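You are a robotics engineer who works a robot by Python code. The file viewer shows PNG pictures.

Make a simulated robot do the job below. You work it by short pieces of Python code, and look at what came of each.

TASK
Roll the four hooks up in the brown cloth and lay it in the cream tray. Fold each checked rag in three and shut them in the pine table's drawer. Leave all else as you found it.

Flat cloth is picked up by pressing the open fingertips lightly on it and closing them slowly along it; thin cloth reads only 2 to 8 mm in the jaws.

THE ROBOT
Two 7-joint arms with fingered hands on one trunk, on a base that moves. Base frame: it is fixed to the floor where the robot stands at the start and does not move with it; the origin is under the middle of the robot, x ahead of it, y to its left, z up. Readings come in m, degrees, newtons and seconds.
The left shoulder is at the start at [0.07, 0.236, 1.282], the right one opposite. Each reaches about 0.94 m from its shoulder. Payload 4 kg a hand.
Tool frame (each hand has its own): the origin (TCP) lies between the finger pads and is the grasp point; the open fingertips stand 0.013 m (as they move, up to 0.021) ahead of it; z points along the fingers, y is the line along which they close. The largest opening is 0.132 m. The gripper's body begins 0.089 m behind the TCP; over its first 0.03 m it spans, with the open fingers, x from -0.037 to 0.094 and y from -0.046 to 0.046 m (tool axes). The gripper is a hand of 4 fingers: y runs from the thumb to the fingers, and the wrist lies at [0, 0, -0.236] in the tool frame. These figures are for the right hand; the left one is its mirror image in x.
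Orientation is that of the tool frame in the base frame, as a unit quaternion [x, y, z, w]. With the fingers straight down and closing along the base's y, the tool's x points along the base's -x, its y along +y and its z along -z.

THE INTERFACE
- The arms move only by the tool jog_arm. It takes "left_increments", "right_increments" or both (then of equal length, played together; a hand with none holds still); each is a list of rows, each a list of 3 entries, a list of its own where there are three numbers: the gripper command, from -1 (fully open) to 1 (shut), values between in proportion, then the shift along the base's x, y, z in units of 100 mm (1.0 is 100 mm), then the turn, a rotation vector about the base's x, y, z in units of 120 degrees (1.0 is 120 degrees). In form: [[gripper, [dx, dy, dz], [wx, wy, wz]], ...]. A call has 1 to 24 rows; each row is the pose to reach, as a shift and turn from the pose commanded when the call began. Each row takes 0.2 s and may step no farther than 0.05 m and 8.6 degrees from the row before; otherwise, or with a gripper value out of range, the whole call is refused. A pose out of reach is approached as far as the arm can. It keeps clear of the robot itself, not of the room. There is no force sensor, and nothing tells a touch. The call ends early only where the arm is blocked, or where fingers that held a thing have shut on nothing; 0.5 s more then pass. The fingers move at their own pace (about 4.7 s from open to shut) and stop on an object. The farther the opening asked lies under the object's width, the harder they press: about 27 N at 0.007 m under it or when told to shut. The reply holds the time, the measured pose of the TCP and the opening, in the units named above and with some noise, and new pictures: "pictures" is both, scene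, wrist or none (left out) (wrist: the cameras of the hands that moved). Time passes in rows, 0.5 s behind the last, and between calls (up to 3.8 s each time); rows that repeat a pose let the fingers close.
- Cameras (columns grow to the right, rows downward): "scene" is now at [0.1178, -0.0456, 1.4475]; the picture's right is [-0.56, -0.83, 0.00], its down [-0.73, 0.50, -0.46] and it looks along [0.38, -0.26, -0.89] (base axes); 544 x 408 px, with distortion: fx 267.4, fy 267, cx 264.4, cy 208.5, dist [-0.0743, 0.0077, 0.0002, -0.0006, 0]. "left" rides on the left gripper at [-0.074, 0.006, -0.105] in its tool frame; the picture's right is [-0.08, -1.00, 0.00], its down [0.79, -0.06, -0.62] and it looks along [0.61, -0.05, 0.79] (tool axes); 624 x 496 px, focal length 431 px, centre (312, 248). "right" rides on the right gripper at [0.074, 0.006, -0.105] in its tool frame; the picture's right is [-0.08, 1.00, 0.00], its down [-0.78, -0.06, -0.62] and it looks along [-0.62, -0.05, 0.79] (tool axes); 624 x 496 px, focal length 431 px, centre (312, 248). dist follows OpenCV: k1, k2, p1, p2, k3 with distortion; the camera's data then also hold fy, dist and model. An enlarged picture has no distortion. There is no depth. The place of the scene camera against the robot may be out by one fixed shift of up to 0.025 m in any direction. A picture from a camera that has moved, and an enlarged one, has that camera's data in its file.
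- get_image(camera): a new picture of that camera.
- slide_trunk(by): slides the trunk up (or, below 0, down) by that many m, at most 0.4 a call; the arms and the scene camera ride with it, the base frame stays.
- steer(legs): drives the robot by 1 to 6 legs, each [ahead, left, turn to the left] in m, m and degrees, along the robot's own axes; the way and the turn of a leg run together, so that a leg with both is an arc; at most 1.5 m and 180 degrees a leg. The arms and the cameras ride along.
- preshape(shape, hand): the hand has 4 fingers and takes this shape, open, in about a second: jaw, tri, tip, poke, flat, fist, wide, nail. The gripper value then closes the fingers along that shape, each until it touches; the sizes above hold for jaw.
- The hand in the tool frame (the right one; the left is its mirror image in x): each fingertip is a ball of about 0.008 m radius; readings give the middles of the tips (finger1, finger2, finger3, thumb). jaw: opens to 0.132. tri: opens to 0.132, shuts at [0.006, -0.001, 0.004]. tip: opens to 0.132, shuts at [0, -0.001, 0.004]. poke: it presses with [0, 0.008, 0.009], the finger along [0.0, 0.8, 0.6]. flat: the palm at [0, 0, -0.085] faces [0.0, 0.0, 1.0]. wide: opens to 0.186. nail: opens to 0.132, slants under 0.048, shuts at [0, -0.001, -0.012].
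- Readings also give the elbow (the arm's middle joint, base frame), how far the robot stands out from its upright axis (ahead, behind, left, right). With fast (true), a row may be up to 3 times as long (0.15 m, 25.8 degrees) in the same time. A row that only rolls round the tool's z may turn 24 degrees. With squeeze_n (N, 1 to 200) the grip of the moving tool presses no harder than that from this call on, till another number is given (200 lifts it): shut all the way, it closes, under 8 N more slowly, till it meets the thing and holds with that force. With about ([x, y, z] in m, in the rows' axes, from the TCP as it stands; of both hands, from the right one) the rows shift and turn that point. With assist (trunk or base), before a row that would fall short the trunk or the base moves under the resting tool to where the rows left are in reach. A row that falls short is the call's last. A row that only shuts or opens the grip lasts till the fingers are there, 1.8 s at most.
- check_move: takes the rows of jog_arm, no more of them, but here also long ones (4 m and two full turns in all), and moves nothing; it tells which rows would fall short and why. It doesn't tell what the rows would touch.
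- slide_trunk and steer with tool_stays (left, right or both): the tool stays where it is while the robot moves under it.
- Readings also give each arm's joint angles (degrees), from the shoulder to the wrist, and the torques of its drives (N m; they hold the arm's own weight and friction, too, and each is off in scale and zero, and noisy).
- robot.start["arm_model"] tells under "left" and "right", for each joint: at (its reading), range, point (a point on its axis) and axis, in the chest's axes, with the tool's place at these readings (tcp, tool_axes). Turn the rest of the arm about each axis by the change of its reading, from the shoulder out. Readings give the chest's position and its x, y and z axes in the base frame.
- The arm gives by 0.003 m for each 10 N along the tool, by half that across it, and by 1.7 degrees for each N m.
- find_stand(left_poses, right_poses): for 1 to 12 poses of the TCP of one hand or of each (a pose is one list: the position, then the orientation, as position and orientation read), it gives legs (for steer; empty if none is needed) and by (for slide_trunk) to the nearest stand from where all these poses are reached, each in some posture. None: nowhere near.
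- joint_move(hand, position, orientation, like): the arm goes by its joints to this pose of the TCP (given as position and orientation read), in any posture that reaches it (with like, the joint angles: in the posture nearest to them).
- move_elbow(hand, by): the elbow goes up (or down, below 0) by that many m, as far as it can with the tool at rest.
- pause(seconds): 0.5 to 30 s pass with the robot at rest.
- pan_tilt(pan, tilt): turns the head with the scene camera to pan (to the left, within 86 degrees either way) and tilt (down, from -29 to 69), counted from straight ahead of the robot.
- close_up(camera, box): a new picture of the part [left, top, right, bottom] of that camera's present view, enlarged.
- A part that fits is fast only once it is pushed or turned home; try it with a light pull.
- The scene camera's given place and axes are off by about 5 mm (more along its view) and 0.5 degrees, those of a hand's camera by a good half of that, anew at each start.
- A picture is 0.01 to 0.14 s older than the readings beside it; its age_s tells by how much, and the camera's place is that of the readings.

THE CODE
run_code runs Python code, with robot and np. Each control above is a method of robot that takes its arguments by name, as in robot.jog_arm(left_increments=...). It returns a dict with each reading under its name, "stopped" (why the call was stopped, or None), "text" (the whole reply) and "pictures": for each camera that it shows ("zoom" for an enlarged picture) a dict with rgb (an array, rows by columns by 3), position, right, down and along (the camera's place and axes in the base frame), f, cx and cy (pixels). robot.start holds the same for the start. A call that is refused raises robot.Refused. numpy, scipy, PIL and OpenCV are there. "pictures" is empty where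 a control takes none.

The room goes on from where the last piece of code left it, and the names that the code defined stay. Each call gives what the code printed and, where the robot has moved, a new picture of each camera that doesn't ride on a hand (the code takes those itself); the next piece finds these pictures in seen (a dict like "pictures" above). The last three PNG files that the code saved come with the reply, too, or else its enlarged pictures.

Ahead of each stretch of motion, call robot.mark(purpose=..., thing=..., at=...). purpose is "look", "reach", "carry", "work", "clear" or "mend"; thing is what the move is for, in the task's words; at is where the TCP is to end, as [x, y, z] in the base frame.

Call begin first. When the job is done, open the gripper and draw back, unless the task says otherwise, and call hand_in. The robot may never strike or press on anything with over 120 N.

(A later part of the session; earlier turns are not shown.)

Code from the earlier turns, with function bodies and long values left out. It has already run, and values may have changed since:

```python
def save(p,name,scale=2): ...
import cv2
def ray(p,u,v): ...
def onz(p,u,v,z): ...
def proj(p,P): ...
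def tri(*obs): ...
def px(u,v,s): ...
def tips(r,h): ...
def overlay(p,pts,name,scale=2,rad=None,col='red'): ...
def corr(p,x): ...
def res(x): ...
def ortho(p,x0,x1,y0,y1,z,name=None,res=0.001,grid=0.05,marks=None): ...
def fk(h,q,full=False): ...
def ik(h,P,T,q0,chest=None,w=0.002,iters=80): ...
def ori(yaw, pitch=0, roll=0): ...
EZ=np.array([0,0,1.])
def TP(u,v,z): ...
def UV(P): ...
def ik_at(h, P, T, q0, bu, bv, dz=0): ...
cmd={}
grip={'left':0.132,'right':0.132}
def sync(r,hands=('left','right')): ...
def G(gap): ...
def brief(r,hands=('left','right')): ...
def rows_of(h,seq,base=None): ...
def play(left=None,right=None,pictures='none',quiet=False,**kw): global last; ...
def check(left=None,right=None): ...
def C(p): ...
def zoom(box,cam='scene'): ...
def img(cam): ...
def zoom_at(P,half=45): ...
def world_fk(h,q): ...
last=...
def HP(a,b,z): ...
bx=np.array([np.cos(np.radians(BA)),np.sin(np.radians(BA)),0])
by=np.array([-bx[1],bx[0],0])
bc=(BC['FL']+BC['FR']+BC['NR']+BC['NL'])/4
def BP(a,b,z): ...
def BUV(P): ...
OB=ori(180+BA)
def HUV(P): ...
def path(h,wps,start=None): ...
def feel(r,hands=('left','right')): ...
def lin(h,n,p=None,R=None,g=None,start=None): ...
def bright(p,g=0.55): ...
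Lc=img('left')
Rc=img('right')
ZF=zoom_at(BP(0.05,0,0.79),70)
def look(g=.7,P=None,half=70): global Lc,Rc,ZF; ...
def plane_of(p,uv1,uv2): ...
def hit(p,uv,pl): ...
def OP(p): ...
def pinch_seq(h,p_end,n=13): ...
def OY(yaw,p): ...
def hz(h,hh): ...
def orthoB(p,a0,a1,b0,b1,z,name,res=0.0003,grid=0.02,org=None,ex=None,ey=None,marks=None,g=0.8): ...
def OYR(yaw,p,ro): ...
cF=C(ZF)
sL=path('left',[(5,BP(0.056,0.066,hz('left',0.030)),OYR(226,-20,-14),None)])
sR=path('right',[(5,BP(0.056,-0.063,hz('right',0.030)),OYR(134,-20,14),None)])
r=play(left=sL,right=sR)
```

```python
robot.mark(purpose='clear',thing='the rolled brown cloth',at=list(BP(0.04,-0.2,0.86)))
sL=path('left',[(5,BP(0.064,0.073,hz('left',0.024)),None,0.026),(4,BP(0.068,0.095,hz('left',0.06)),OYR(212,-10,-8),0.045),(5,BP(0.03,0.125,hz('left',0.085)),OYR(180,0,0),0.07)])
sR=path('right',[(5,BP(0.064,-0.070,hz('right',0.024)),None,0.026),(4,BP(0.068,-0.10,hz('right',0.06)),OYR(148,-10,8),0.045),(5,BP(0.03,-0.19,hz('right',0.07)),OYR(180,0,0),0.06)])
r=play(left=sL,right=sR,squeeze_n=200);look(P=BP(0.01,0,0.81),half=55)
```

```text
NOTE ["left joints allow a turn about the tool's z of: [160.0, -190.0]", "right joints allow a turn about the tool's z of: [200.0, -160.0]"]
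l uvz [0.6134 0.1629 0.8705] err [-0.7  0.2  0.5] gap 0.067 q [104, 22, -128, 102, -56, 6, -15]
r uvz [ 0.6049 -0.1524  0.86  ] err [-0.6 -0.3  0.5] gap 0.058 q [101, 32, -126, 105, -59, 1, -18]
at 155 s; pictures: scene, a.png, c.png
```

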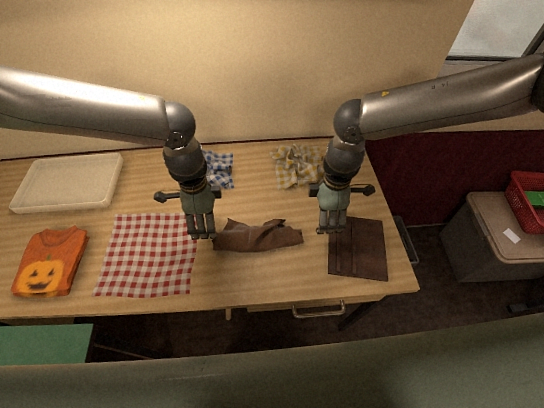

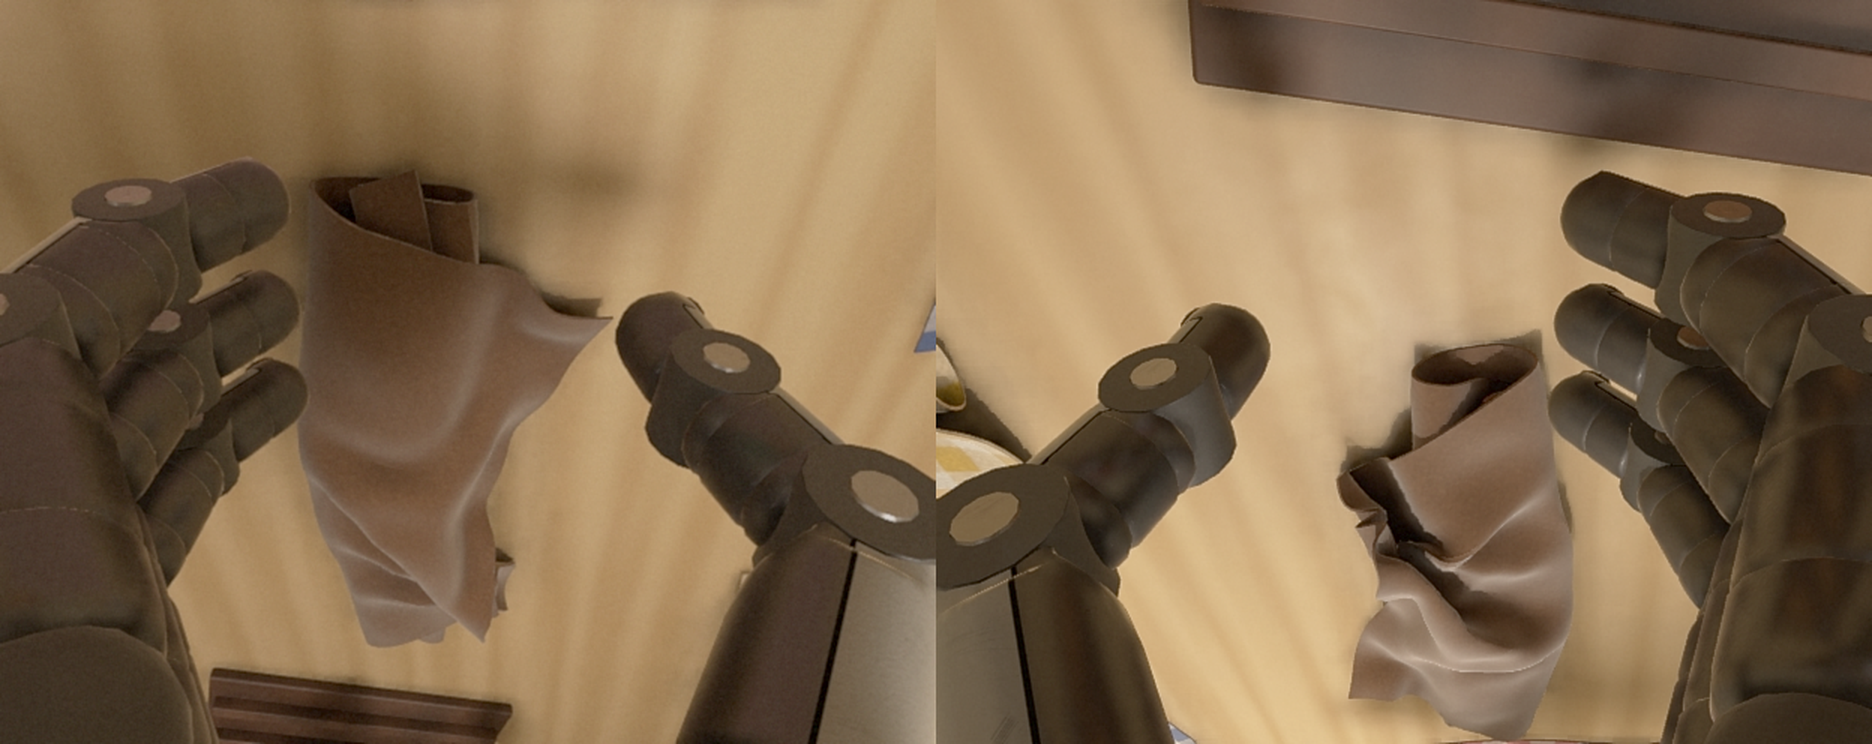

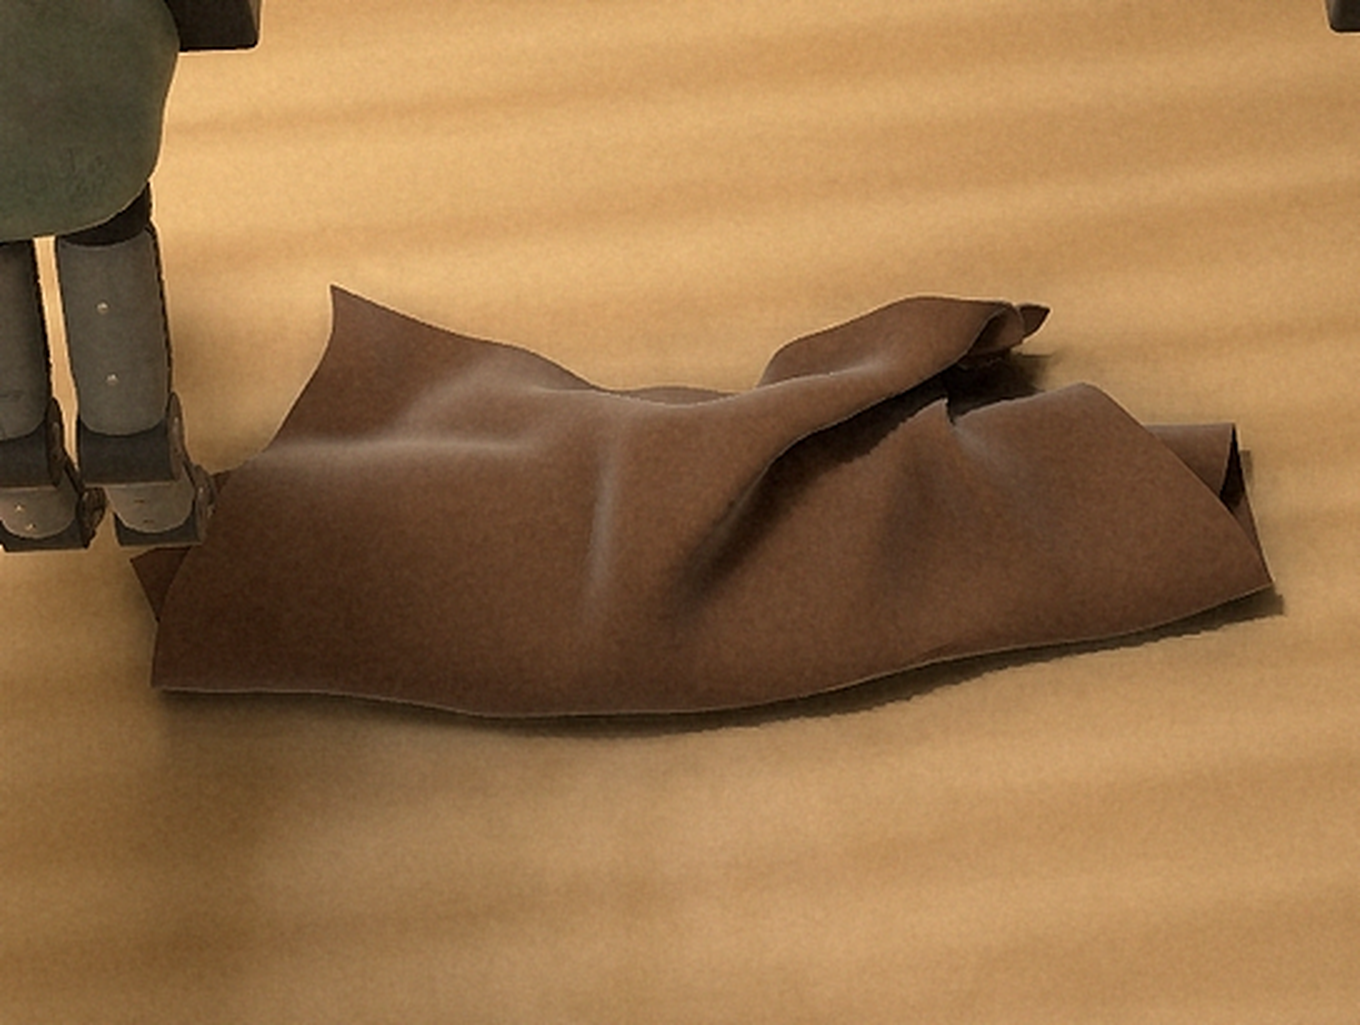

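```python
Za=zoom([170,90,430,440],'left');Zb=zoom([230,200,470,496],'right')
save(bright(Za,.7),'a.png',2);save(bright(Zb,.7),'b.png',2)
orthoB(C(ZF),-0.07,0.10,-0.16,0.16,0.80,'o1.png',res=0.00025,grid=0.01)
```

```text
at 155 s; pictures: a.png, b.png, o1.png
```

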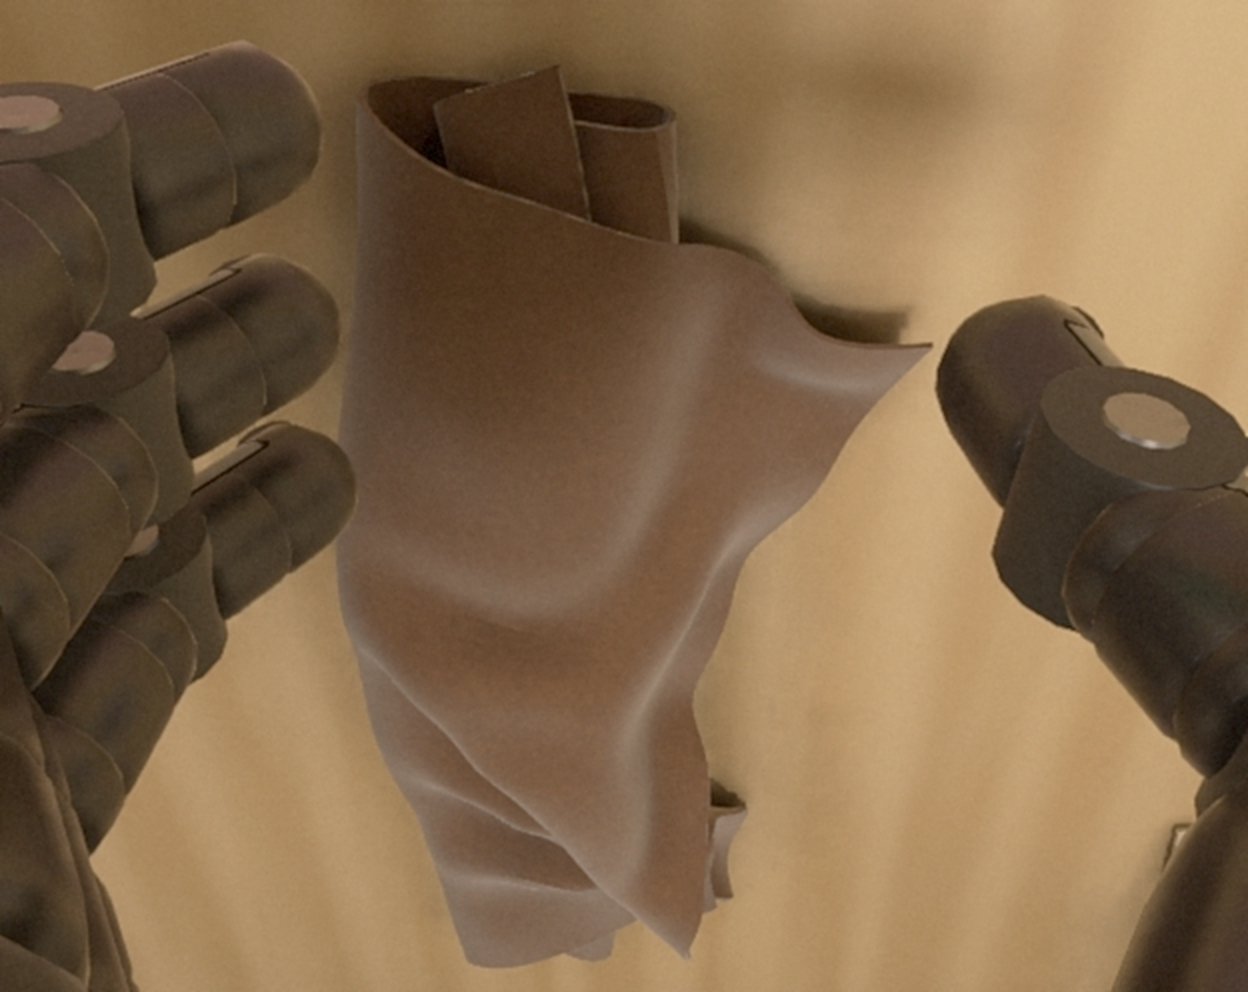

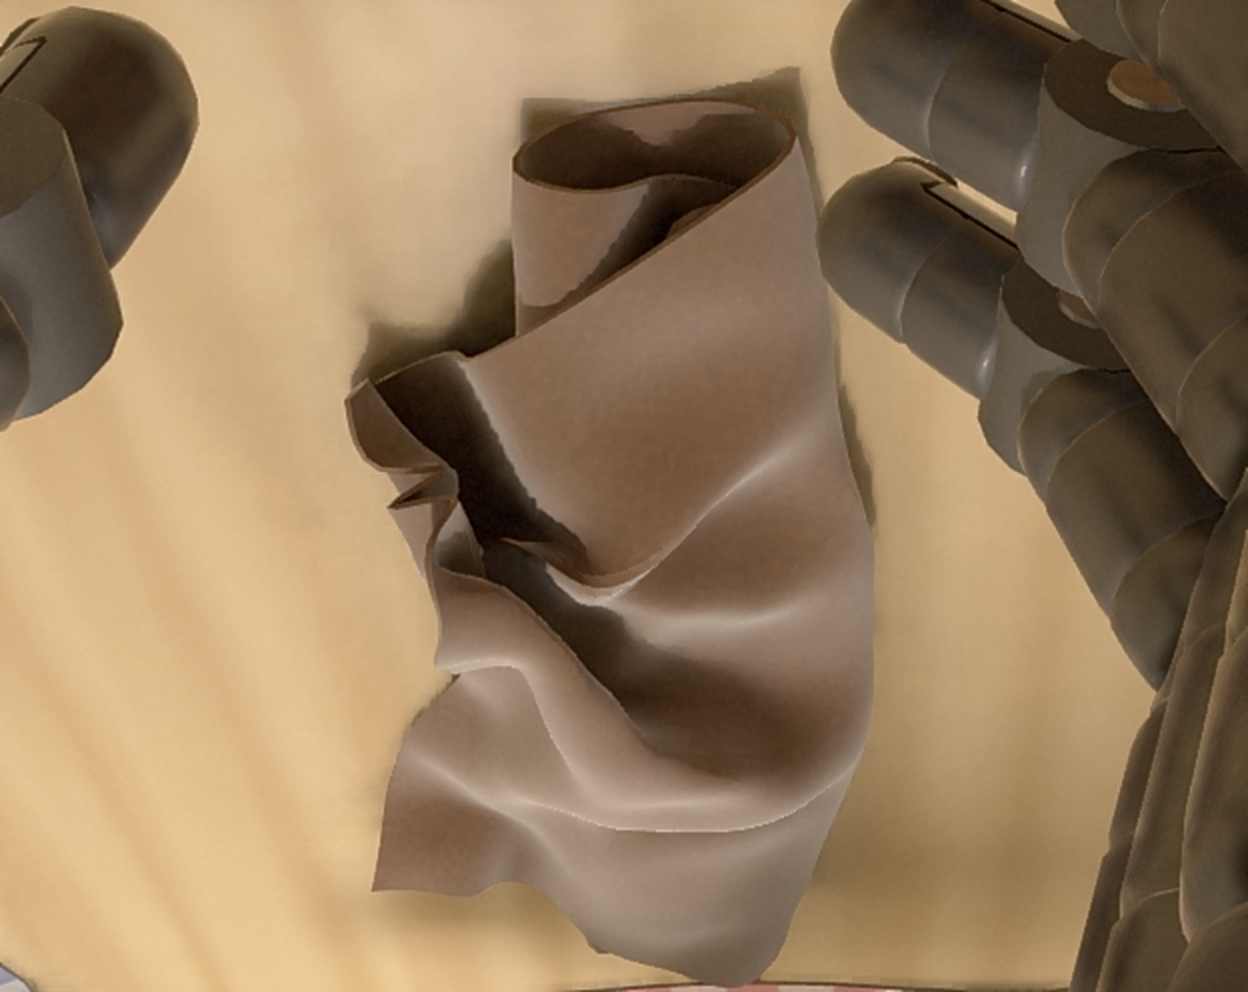

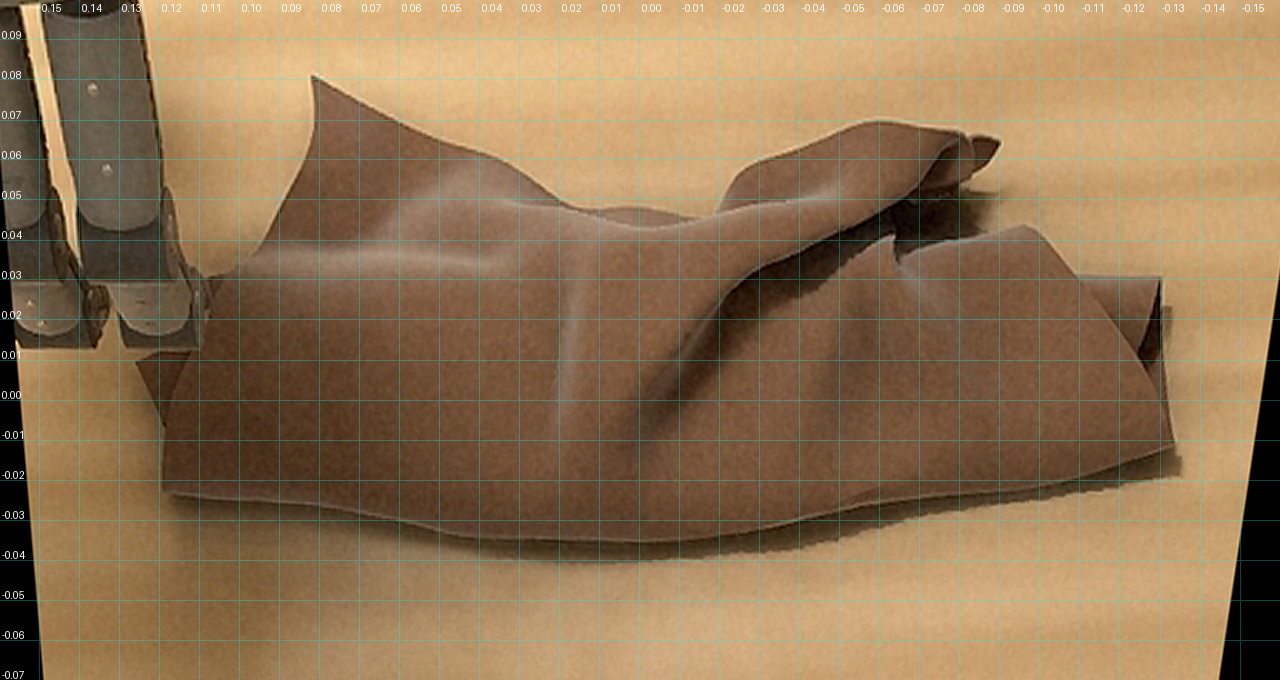

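```python
def avg_zoom(box,cam,n=6):
    ps=[zoom(box,cam) for _ in range(n)];q=dict(ps[0]);q['rgb']=np.mean([p['rgb'] for p in ps],0).astype(np.float32);return q
def patch(p,a0,a1,b0,b1,z,res=0.0004):
    A,B=np.meshgrid(np.arange(a1,a0,-res),np.arange(b1,b0,-res),indexing='ij')
    P=bc+A.reshape(-1,1)*bx+B.reshape(-1,1)*by+EZ*z
    uv=proj(p,P).astype(np.float32);g=np.log(p['rgb'].astype(np.float32).mean(2)+2)
    im=cv2.remap(g,uv[:,0].reshape(A.shape),uv[:,1].reshape(A.shape),cv2.INTER_LINEAR)
    h=cv2.GaussianBlur(im,(0,0),1.2)-cv2.GaussianBlur(im,(0,0),4)
    return np.clip(h,-0.015,0.015)
u0,v0=proj(C(img('scene')),BP(0.005,0.0,0.8))[0]
Sa=C(avg_zoom([u0-40,v0-30,u0+40,v0+30],'scene'));La_=avg_zoom([190,170,370,400],'left');Ra_=avg_zoom([270,270,440,470],'right')
for nm,pp,bs in(('L',La_,(0.085,0.06,0.04,0.02,0.0)),('R',Ra_,(0.0,-0.02,-0.04,-0.06,-0.085))):
  for b in bs:
    row=[]
    for a in(-0.018,-0.004,0.010,0.024):
        best=(-1,)
        for z in np.arange(0.788,0.84,0.0015):
            t=patch(pp,a-0.008,a+0.008,b-0.008,b+0.008,z);s_=patch(Sa,a-0.011,a+0.011,b-0.0085,b+0.0085,z)
            m=cv2.matchTemplate(s_,t,cv2.TM_CCOEFF_NORMED).max()
            if m>best[0]: best=(m,z)
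        row.append('%2.0f(%.2f)'%((best[1]-0.784)*1000,best[0]))
    print(nm,b,row)
```

```text
L 0.085 ['13(0.46)', '20(0.37)', '22(0.56)', '28(0.54)']
L 0.06 ['10(0.33)', '31(0.30)', '23(0.58)', '22(0.52)']
L 0.04 ['16(0.22)', '19(0.25)', '23(0.57)', '23(0.52)']
L 0.02 [' 8(0.30)', '13(0.51)', '14(0.43)', '34(0.39)']
L 0.0 ['35(0.29)', '46(0.39)', '34(0.37)', '40(0.64)']
R 0.0 ['29(0.45)', '22(0.48)', '38(0.22)', '50(0.54)']
R -0.02 ['22(0.33)', '26(0.77)', '46(0.69)', '31(0.49)']
R -0.04 ['16(0.28)', '31(0.32)', '32(0.56)', '44(0.76)']
R -0.06 ['17(0.56)', '52(0.29)', '37(0.24)', '50(0.68)']
R -0.085 [' 5(0.56)', ' 8(0.28)', '20(0.31)', '38(0.44)']
at 155 s; pictures: 239_zoom.png, 240_zoom.png, 241_zoom.png
```

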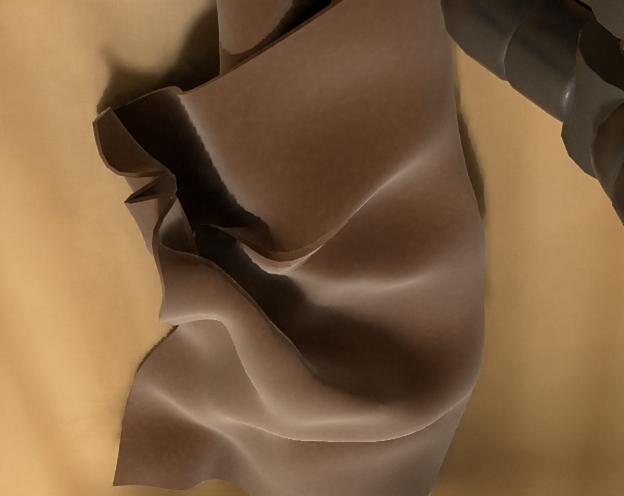

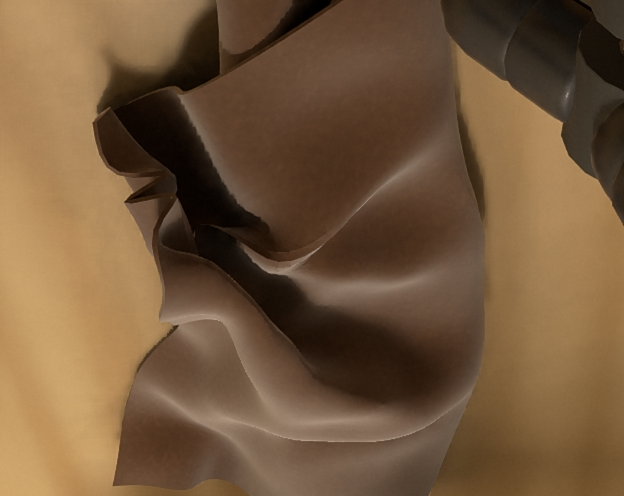

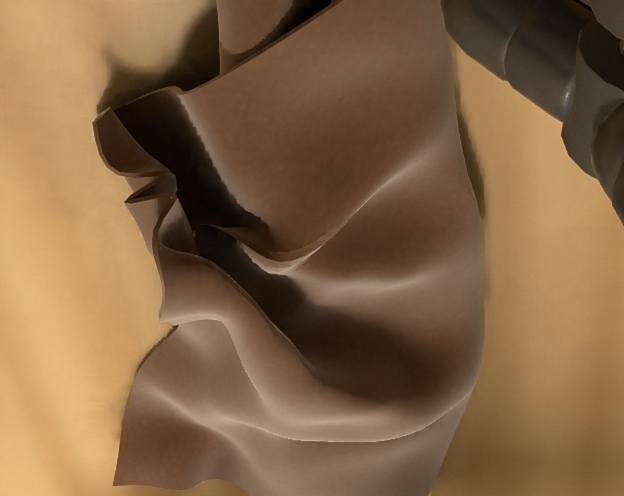

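```python
def match_curve(pa,ptsa,sa,pb,ptsb,sb):
    B=np.array(ptsb,float);B=np.concatenate([np.linspace(B[i],B[i+1],25) for i in range(len(B)-1)])
    out=[]
    for uv in ptsa:
        c=[tri((pa,*px(*uv,sa)),(pb,*px(*w,sb))) for w in B]
        c=[x for x in c if 0.775<x[0][2]<0.90]
        if not c: out.append(None);continue
        X,e=min(c,key=lambda x:x[1][0]);out.append((X,e[0]))
    return out
cF=C(ZF)
edgeS=[(333,287),(420,320),(500,343),(590,385),(680,388),(757,385),(778,348),(850,318),(915,297),(1010,303),(1048,308)]
for nm,pp,pts in(('L',Za,[(932,345),(815,495),(745,560),(695,695),(710,790),(703,900),(688,957)]),('R',Zb,[(373,890),(400,745),(455,675),(437,665),(430,570),(390,505),(348,402)])):
    for uv,m in zip(pts,match_curve(pp,pts,2,cF,edgeS,2.5)): print(nm,uv,None if m is None else (BUV(m[0]),m[1]))
print('hem corner L',tri((Za,*px(558,66,2)),(cF,*px(131,557,2.5)))[0])
print('wad',BUV(tri((Za,*px(688,957,2)),(Zb,*px(390,505,2)))[0]),tri((Za,*px(688,957,2)),(Zb,*px(390,505,2)))[1])
```

```text
L (932, 345) (array([0.0882, 0.0725, 0.7759]), 0.001)
L (815, 495) (array([0.0705, 0.0333, 0.7761]), 0.0003)
L (745, 560) (array([0.0569, 0.0221, 0.7865]), 0.0012)
L (695, 695) (array([ 0.0474, -0.0048,  0.8003]), 0.0)
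L (710, 790) (array([ 0.0525, -0.0259,  0.8092]), 0.0)
L (703, 900) (array([ 0.0527, -0.0476,  0.8229]), 0.0)
L (688, 957) (array([ 0.0497, -0.0554,  0.8322]), 0.0001)
R (373, 890) (array([0.0798, 0.0815, 0.8012]), 0.0001)
R (400, 745) (array([0.0693, 0.0415, 0.7877]), 0.0)
R (455, 675) (array([0.0534, 0.0081, 0.7918]), 0.0)
R (437, 665) (array([0.0583, 0.0155, 0.7844]), 0.0)
R (430, 570) (array([ 0.0561, -0.0194,  0.7852]), 0.0)
R (390, 505) (array([ 0.0546, -0.0822,  0.8187]), 0.0)
R (348, 402) (array([ 0.062 , -0.0895,  0.8035]), 0.0006)
hem corner L [0.6121 0.1075 0.7906]
wad [ 0.0535 -0.0814  0.8178] [0.0012, 0.0012]
at 155 s; pictures: none, as the robot has not moved
```

```python
robot.mark(purpose='mend',thing='the loose wrap of the brown cloth',at=list(BP(0.04,-0.043,hz('right',0.037))))
sR=path('right',[(6,BP(0.043,-0.05,hz('right',0.066)),OB,0.056),(4,BP(0.043,-0.043,hz('right',0.037)),OB,0.056)])
r=play(right=sR);look()
```

```text
NOTE ["right joints allow a turn about the tool's z of: [190.0, -170.0]"]
r uvz [ 0.6221 -0.0051  0.8267] err [-0.4  0.4  0.2] gap 0.0565 q [93, 10, -121, 88, -60, 3, -9]
at 158 s; pictures: scene, a.png
```

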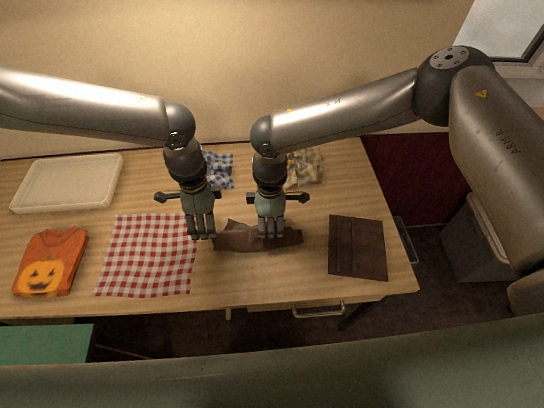

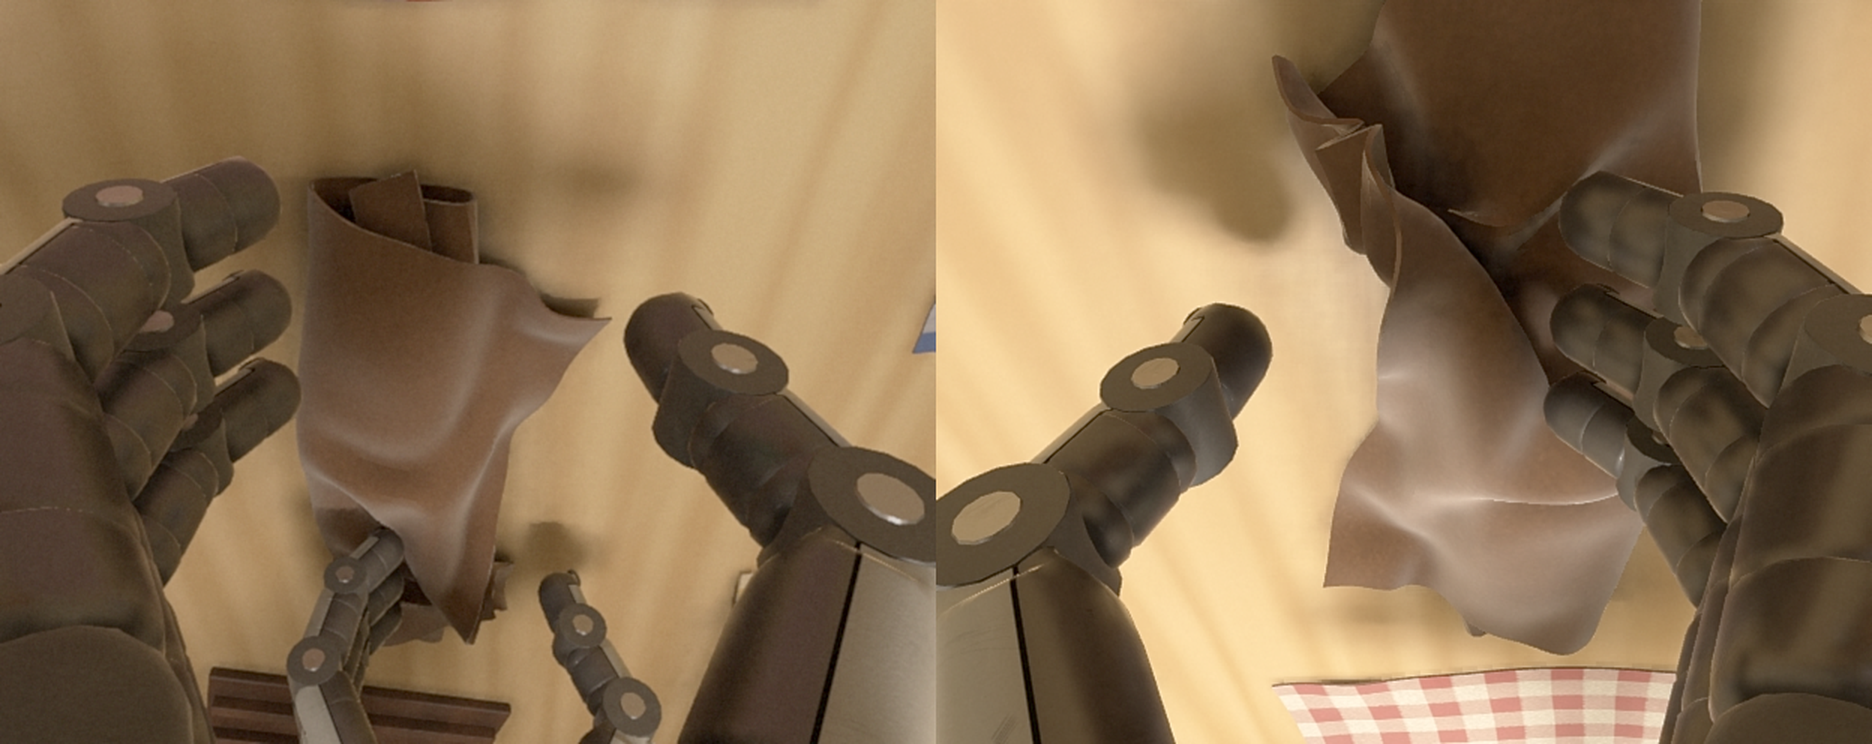

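```python
r=play(right=pinch_seq('right',BP(0.040,-0.043,hz('right',0.036)),11),squeeze_n=10);feel(r,['right'])
sR=path('right',[(4,BP(0.012,-0.042,hz('right',0.066)),OB,None),(4,BP(-0.045,-0.036,hz('right',0.074)),OB,None)])
r=play(right=sR);look(P=BP(-0.02,0,0.81),half=60)
```

```text
NOTE ["right joints allow a turn about the tool's z of: [190.0, -180.0]"]
r uvz [ 0.6193 -0.0048  0.8258] err [-0.1  0.6  0.3] gap 0.0077 q [92, 10, -121, 89, -60, 3, -9]
r tq [23.65, 0.33, 7.92, -0.97, -0.05, 0.0, 0.02] tips [[7.3, 2.9], [11.0, 4.5], [8.0, 2.8], [-7.0, -0.2]]
NOTE ["right joints allow a turn about the tool's z of: [170.0, -190.0]"]
r uvz [0.534  0.0042 0.8643] err [-0.7  0.3  0.8] gap 0.0 q [96, 12, -117, 108, -64, -3, 6]
at 165 s; pictures: scene, a.png, c.png
```

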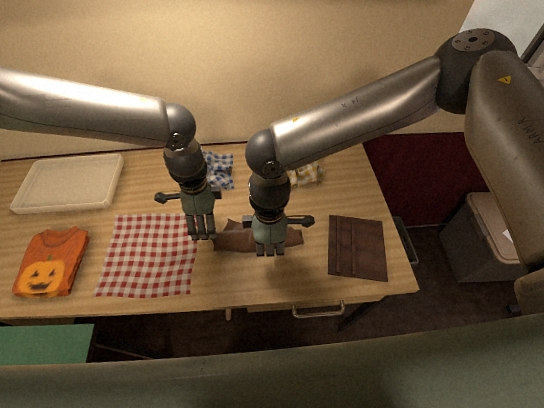

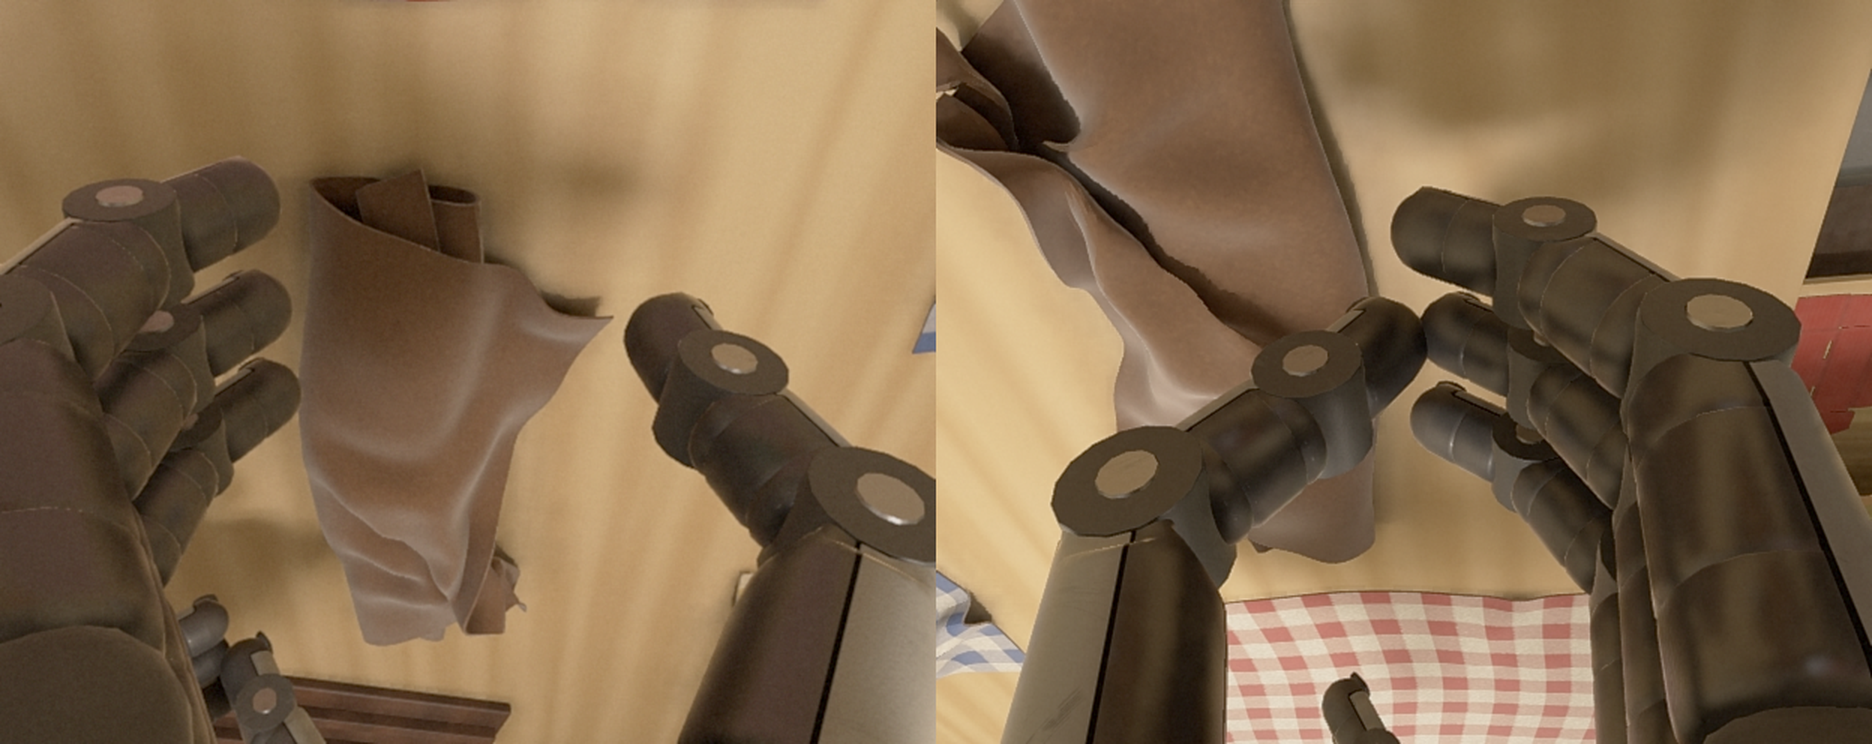

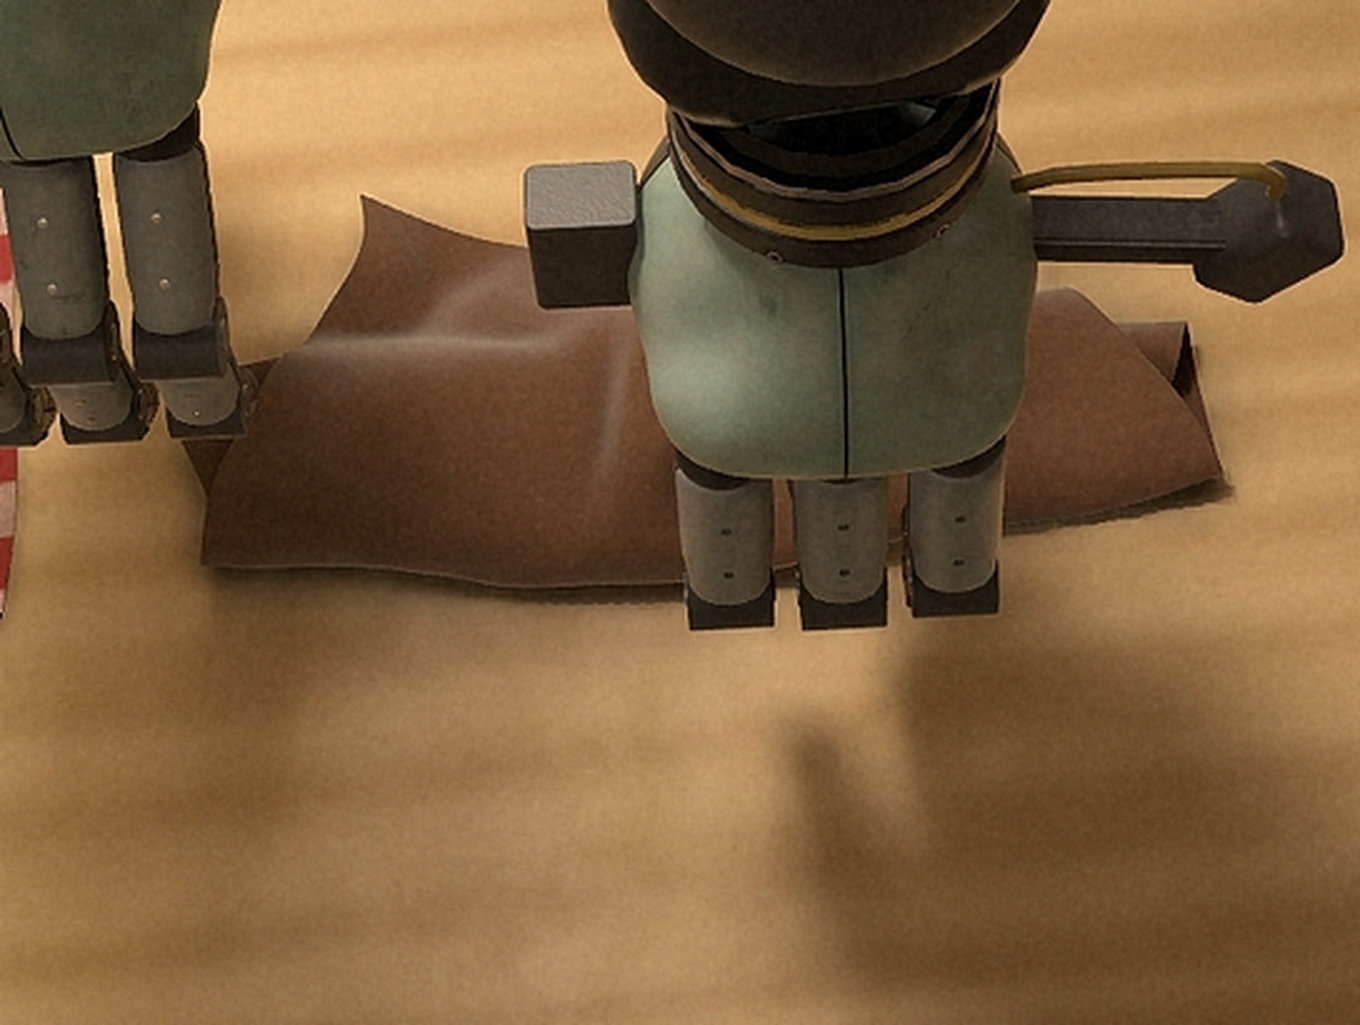

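```python
S=img('scene')
save(S,'b.png',2)
look(None,BP(0,0,0.79),0.2) if False else None
```

```text
at 165 s; pictures: b.png
```

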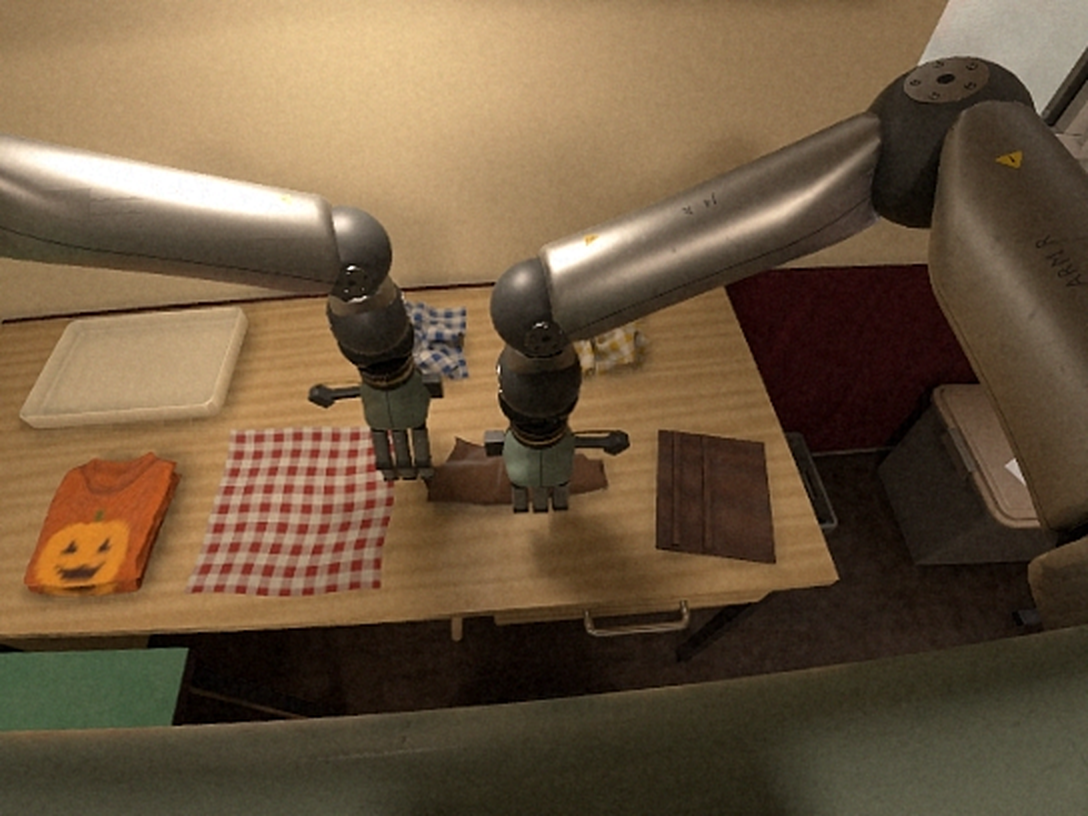

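```python
look(.7,BP(0,0,0.79),70)
print(cmd,grip)
print(last['text'])
```

```text
{'left': (array([0.6271, 0.1021, 0.87  ]), array([[-0.1253, -0.9921,  0.    ],
       [-0.9921,  0.1253,  0.    ],
       [-0.    , -0.    , -1.    ]])), 'right': (array([ 0.5326, -0.0482,  0.8635]), array([[-0.1253, -0.9921,  0.    ],
       [-0.9921,  0.1253,  0.    ],
       [-0.    ,  0.    , -1.    ]]))} {'left': np.float64(0.07), 'right': np.float64(0.0)}
t: 164.5
left_position: [0.6265, 0.1027, 0.8707]
left_orientation: [-0.661, 0.751, 0.0, -0.001]
left_finger_gap: 0.0698
left_shape: jaw
left_fingertips: [[-0.0226, 0.0435, 0.0054], [-0.0004, 0.0431, 0.0048], [0.0231, 0.043, 0.0047], [0.0001, -0.0443, 0.0042]]
left_joint angles: [103.2, 22.3, -128.0, 101.8, -55.5, 5.5, -14.8]
left_joint torques: [18.88, 0.67, 7.27, -1.23, -0.23, -0.13, -0.14]
left_elbow: [0.5381, 0.325, 1.3419]
right_position: [0.5319, -0.0479, 0.8643]
right_orientation: [-0.661, 0.751, -0.001, 0.002]
right_finger_gap: 0.0
right_shape: jaw
right_fingertips: [[0.0229, 0.0053, 0.0037], [-0.0006, 0.009, 0.0049], [-0.0231, 0.0069, 0.004], [-0.0002, -0.0053, 0.0022]]
right_joint angles: [95.9, 11.9, -117.1, 108.0, -63.6, -2.6, 6.0]
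right_joint torques: [20.55, -0.05, 8.17, -0.6, -0.07, 0.12, -0.02]
right_elbow: [0.4979, -0.299, 1.306]
right joints allow a turn about the tool's z of: [170.0, -190.0]
trunk travel left (down, up): [-0.761, 0.179]
robot x, y, heading: [0.1138, 0.0165, -5.4]
stands out: [0.58, 0.29, 0.42, 0.35]
chest position: [0.1162, 0.0197, 1.2851]
chest axes: [[0.9955, -0.0946, -0.0039], [0.0946, 0.9955, -0.0004], [0.0039, 0.0001, 1.0]]
head pan, tilt: [-5.1, 54.9]
at 165 s; pictures: a.png, c.png
```

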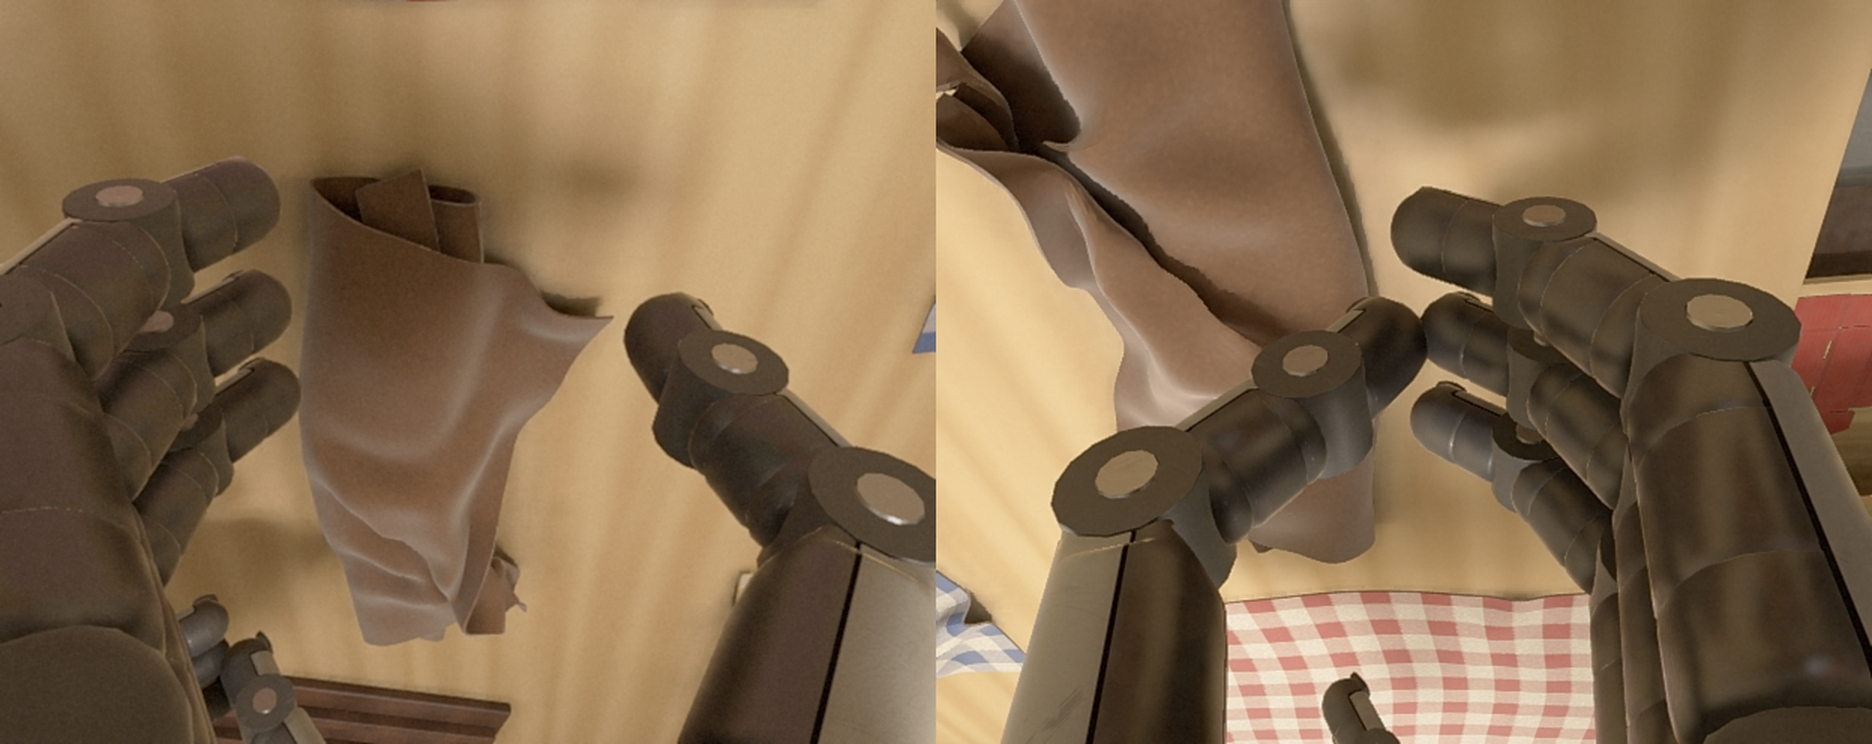

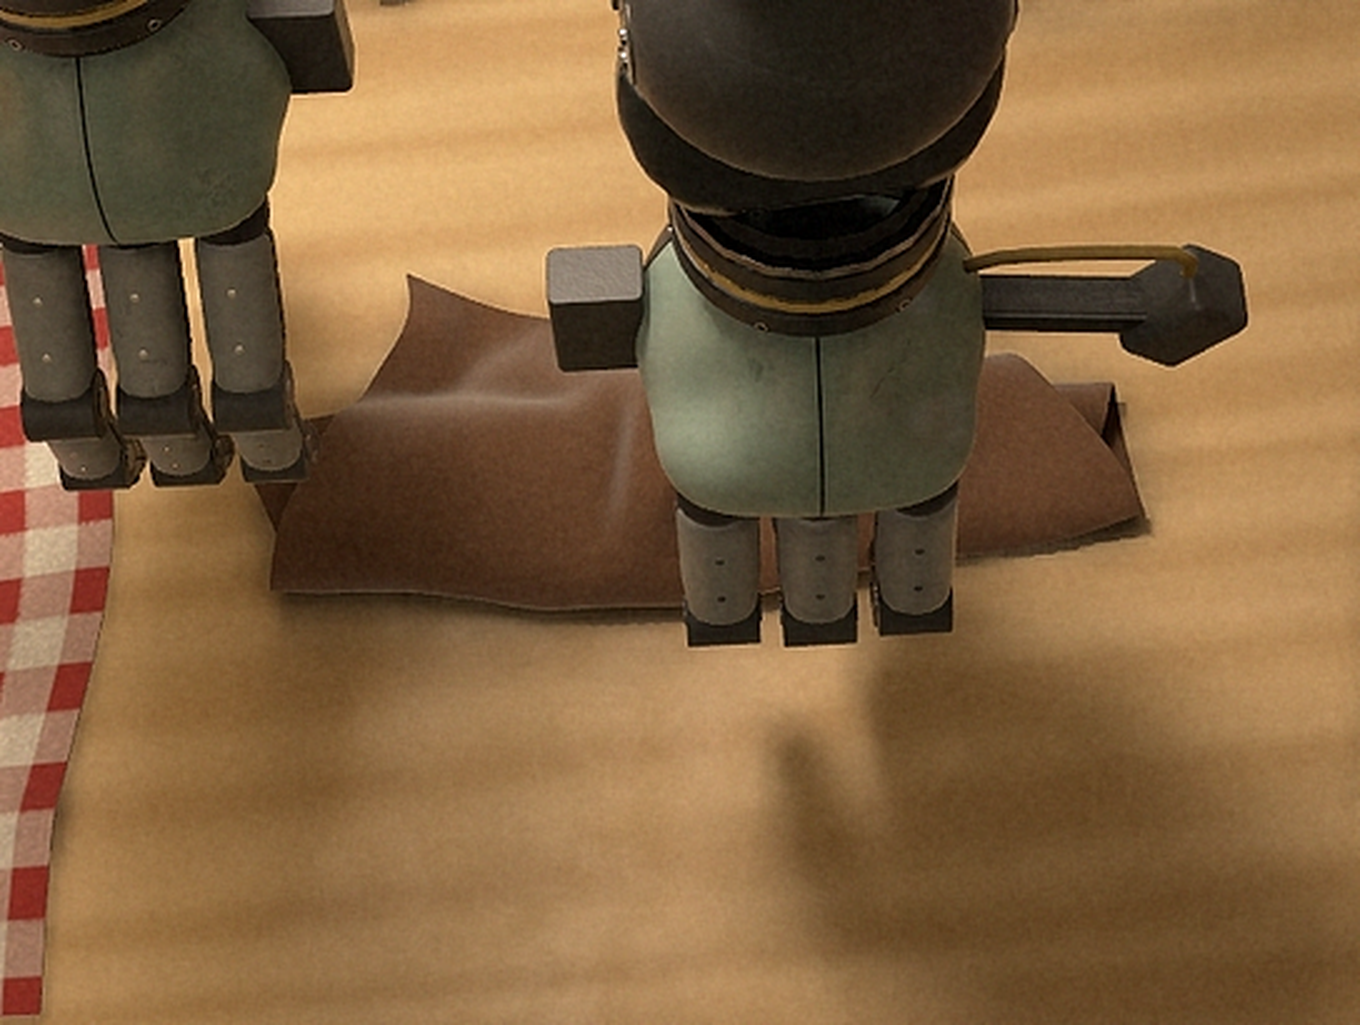

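```python
L0,R0=Lc,Rc
robot.mark(purpose='mend',thing='outer flap of the brown cloth',at=BP(0.065,-0.055,0.85).tolist())
sl=path('left',[(10,BP(0.07,0.08,0.85),OB,0.06)])
sr=path('right',[(10,BP(0.06,-0.06,0.865),OB,0.055)])
r=play(left=sl,right=sr,squeeze_n=10)
look(.7,BP(0.02,0,0.79),60)
```

```text
NOTE ["left joints allow a turn about the tool's z of: [160.0, -200.0]", "right joints allow a turn about the tool's z of: [190.0, -170.0]"]
l uvz [0.6522 0.1165 0.8511] err [-0.7 -0.2  1.1] gap 0.061 q [99, 13, -127, 88, -56, 9, -17]
r uvz [ 0.6383 -0.0224  0.8655] err [-0.6  0.6  0.5] gap 0.0475 q [97, 12, -120, 90, -61, 7, -11]
at 167 s; pictures: scene, a.png, c.png
```

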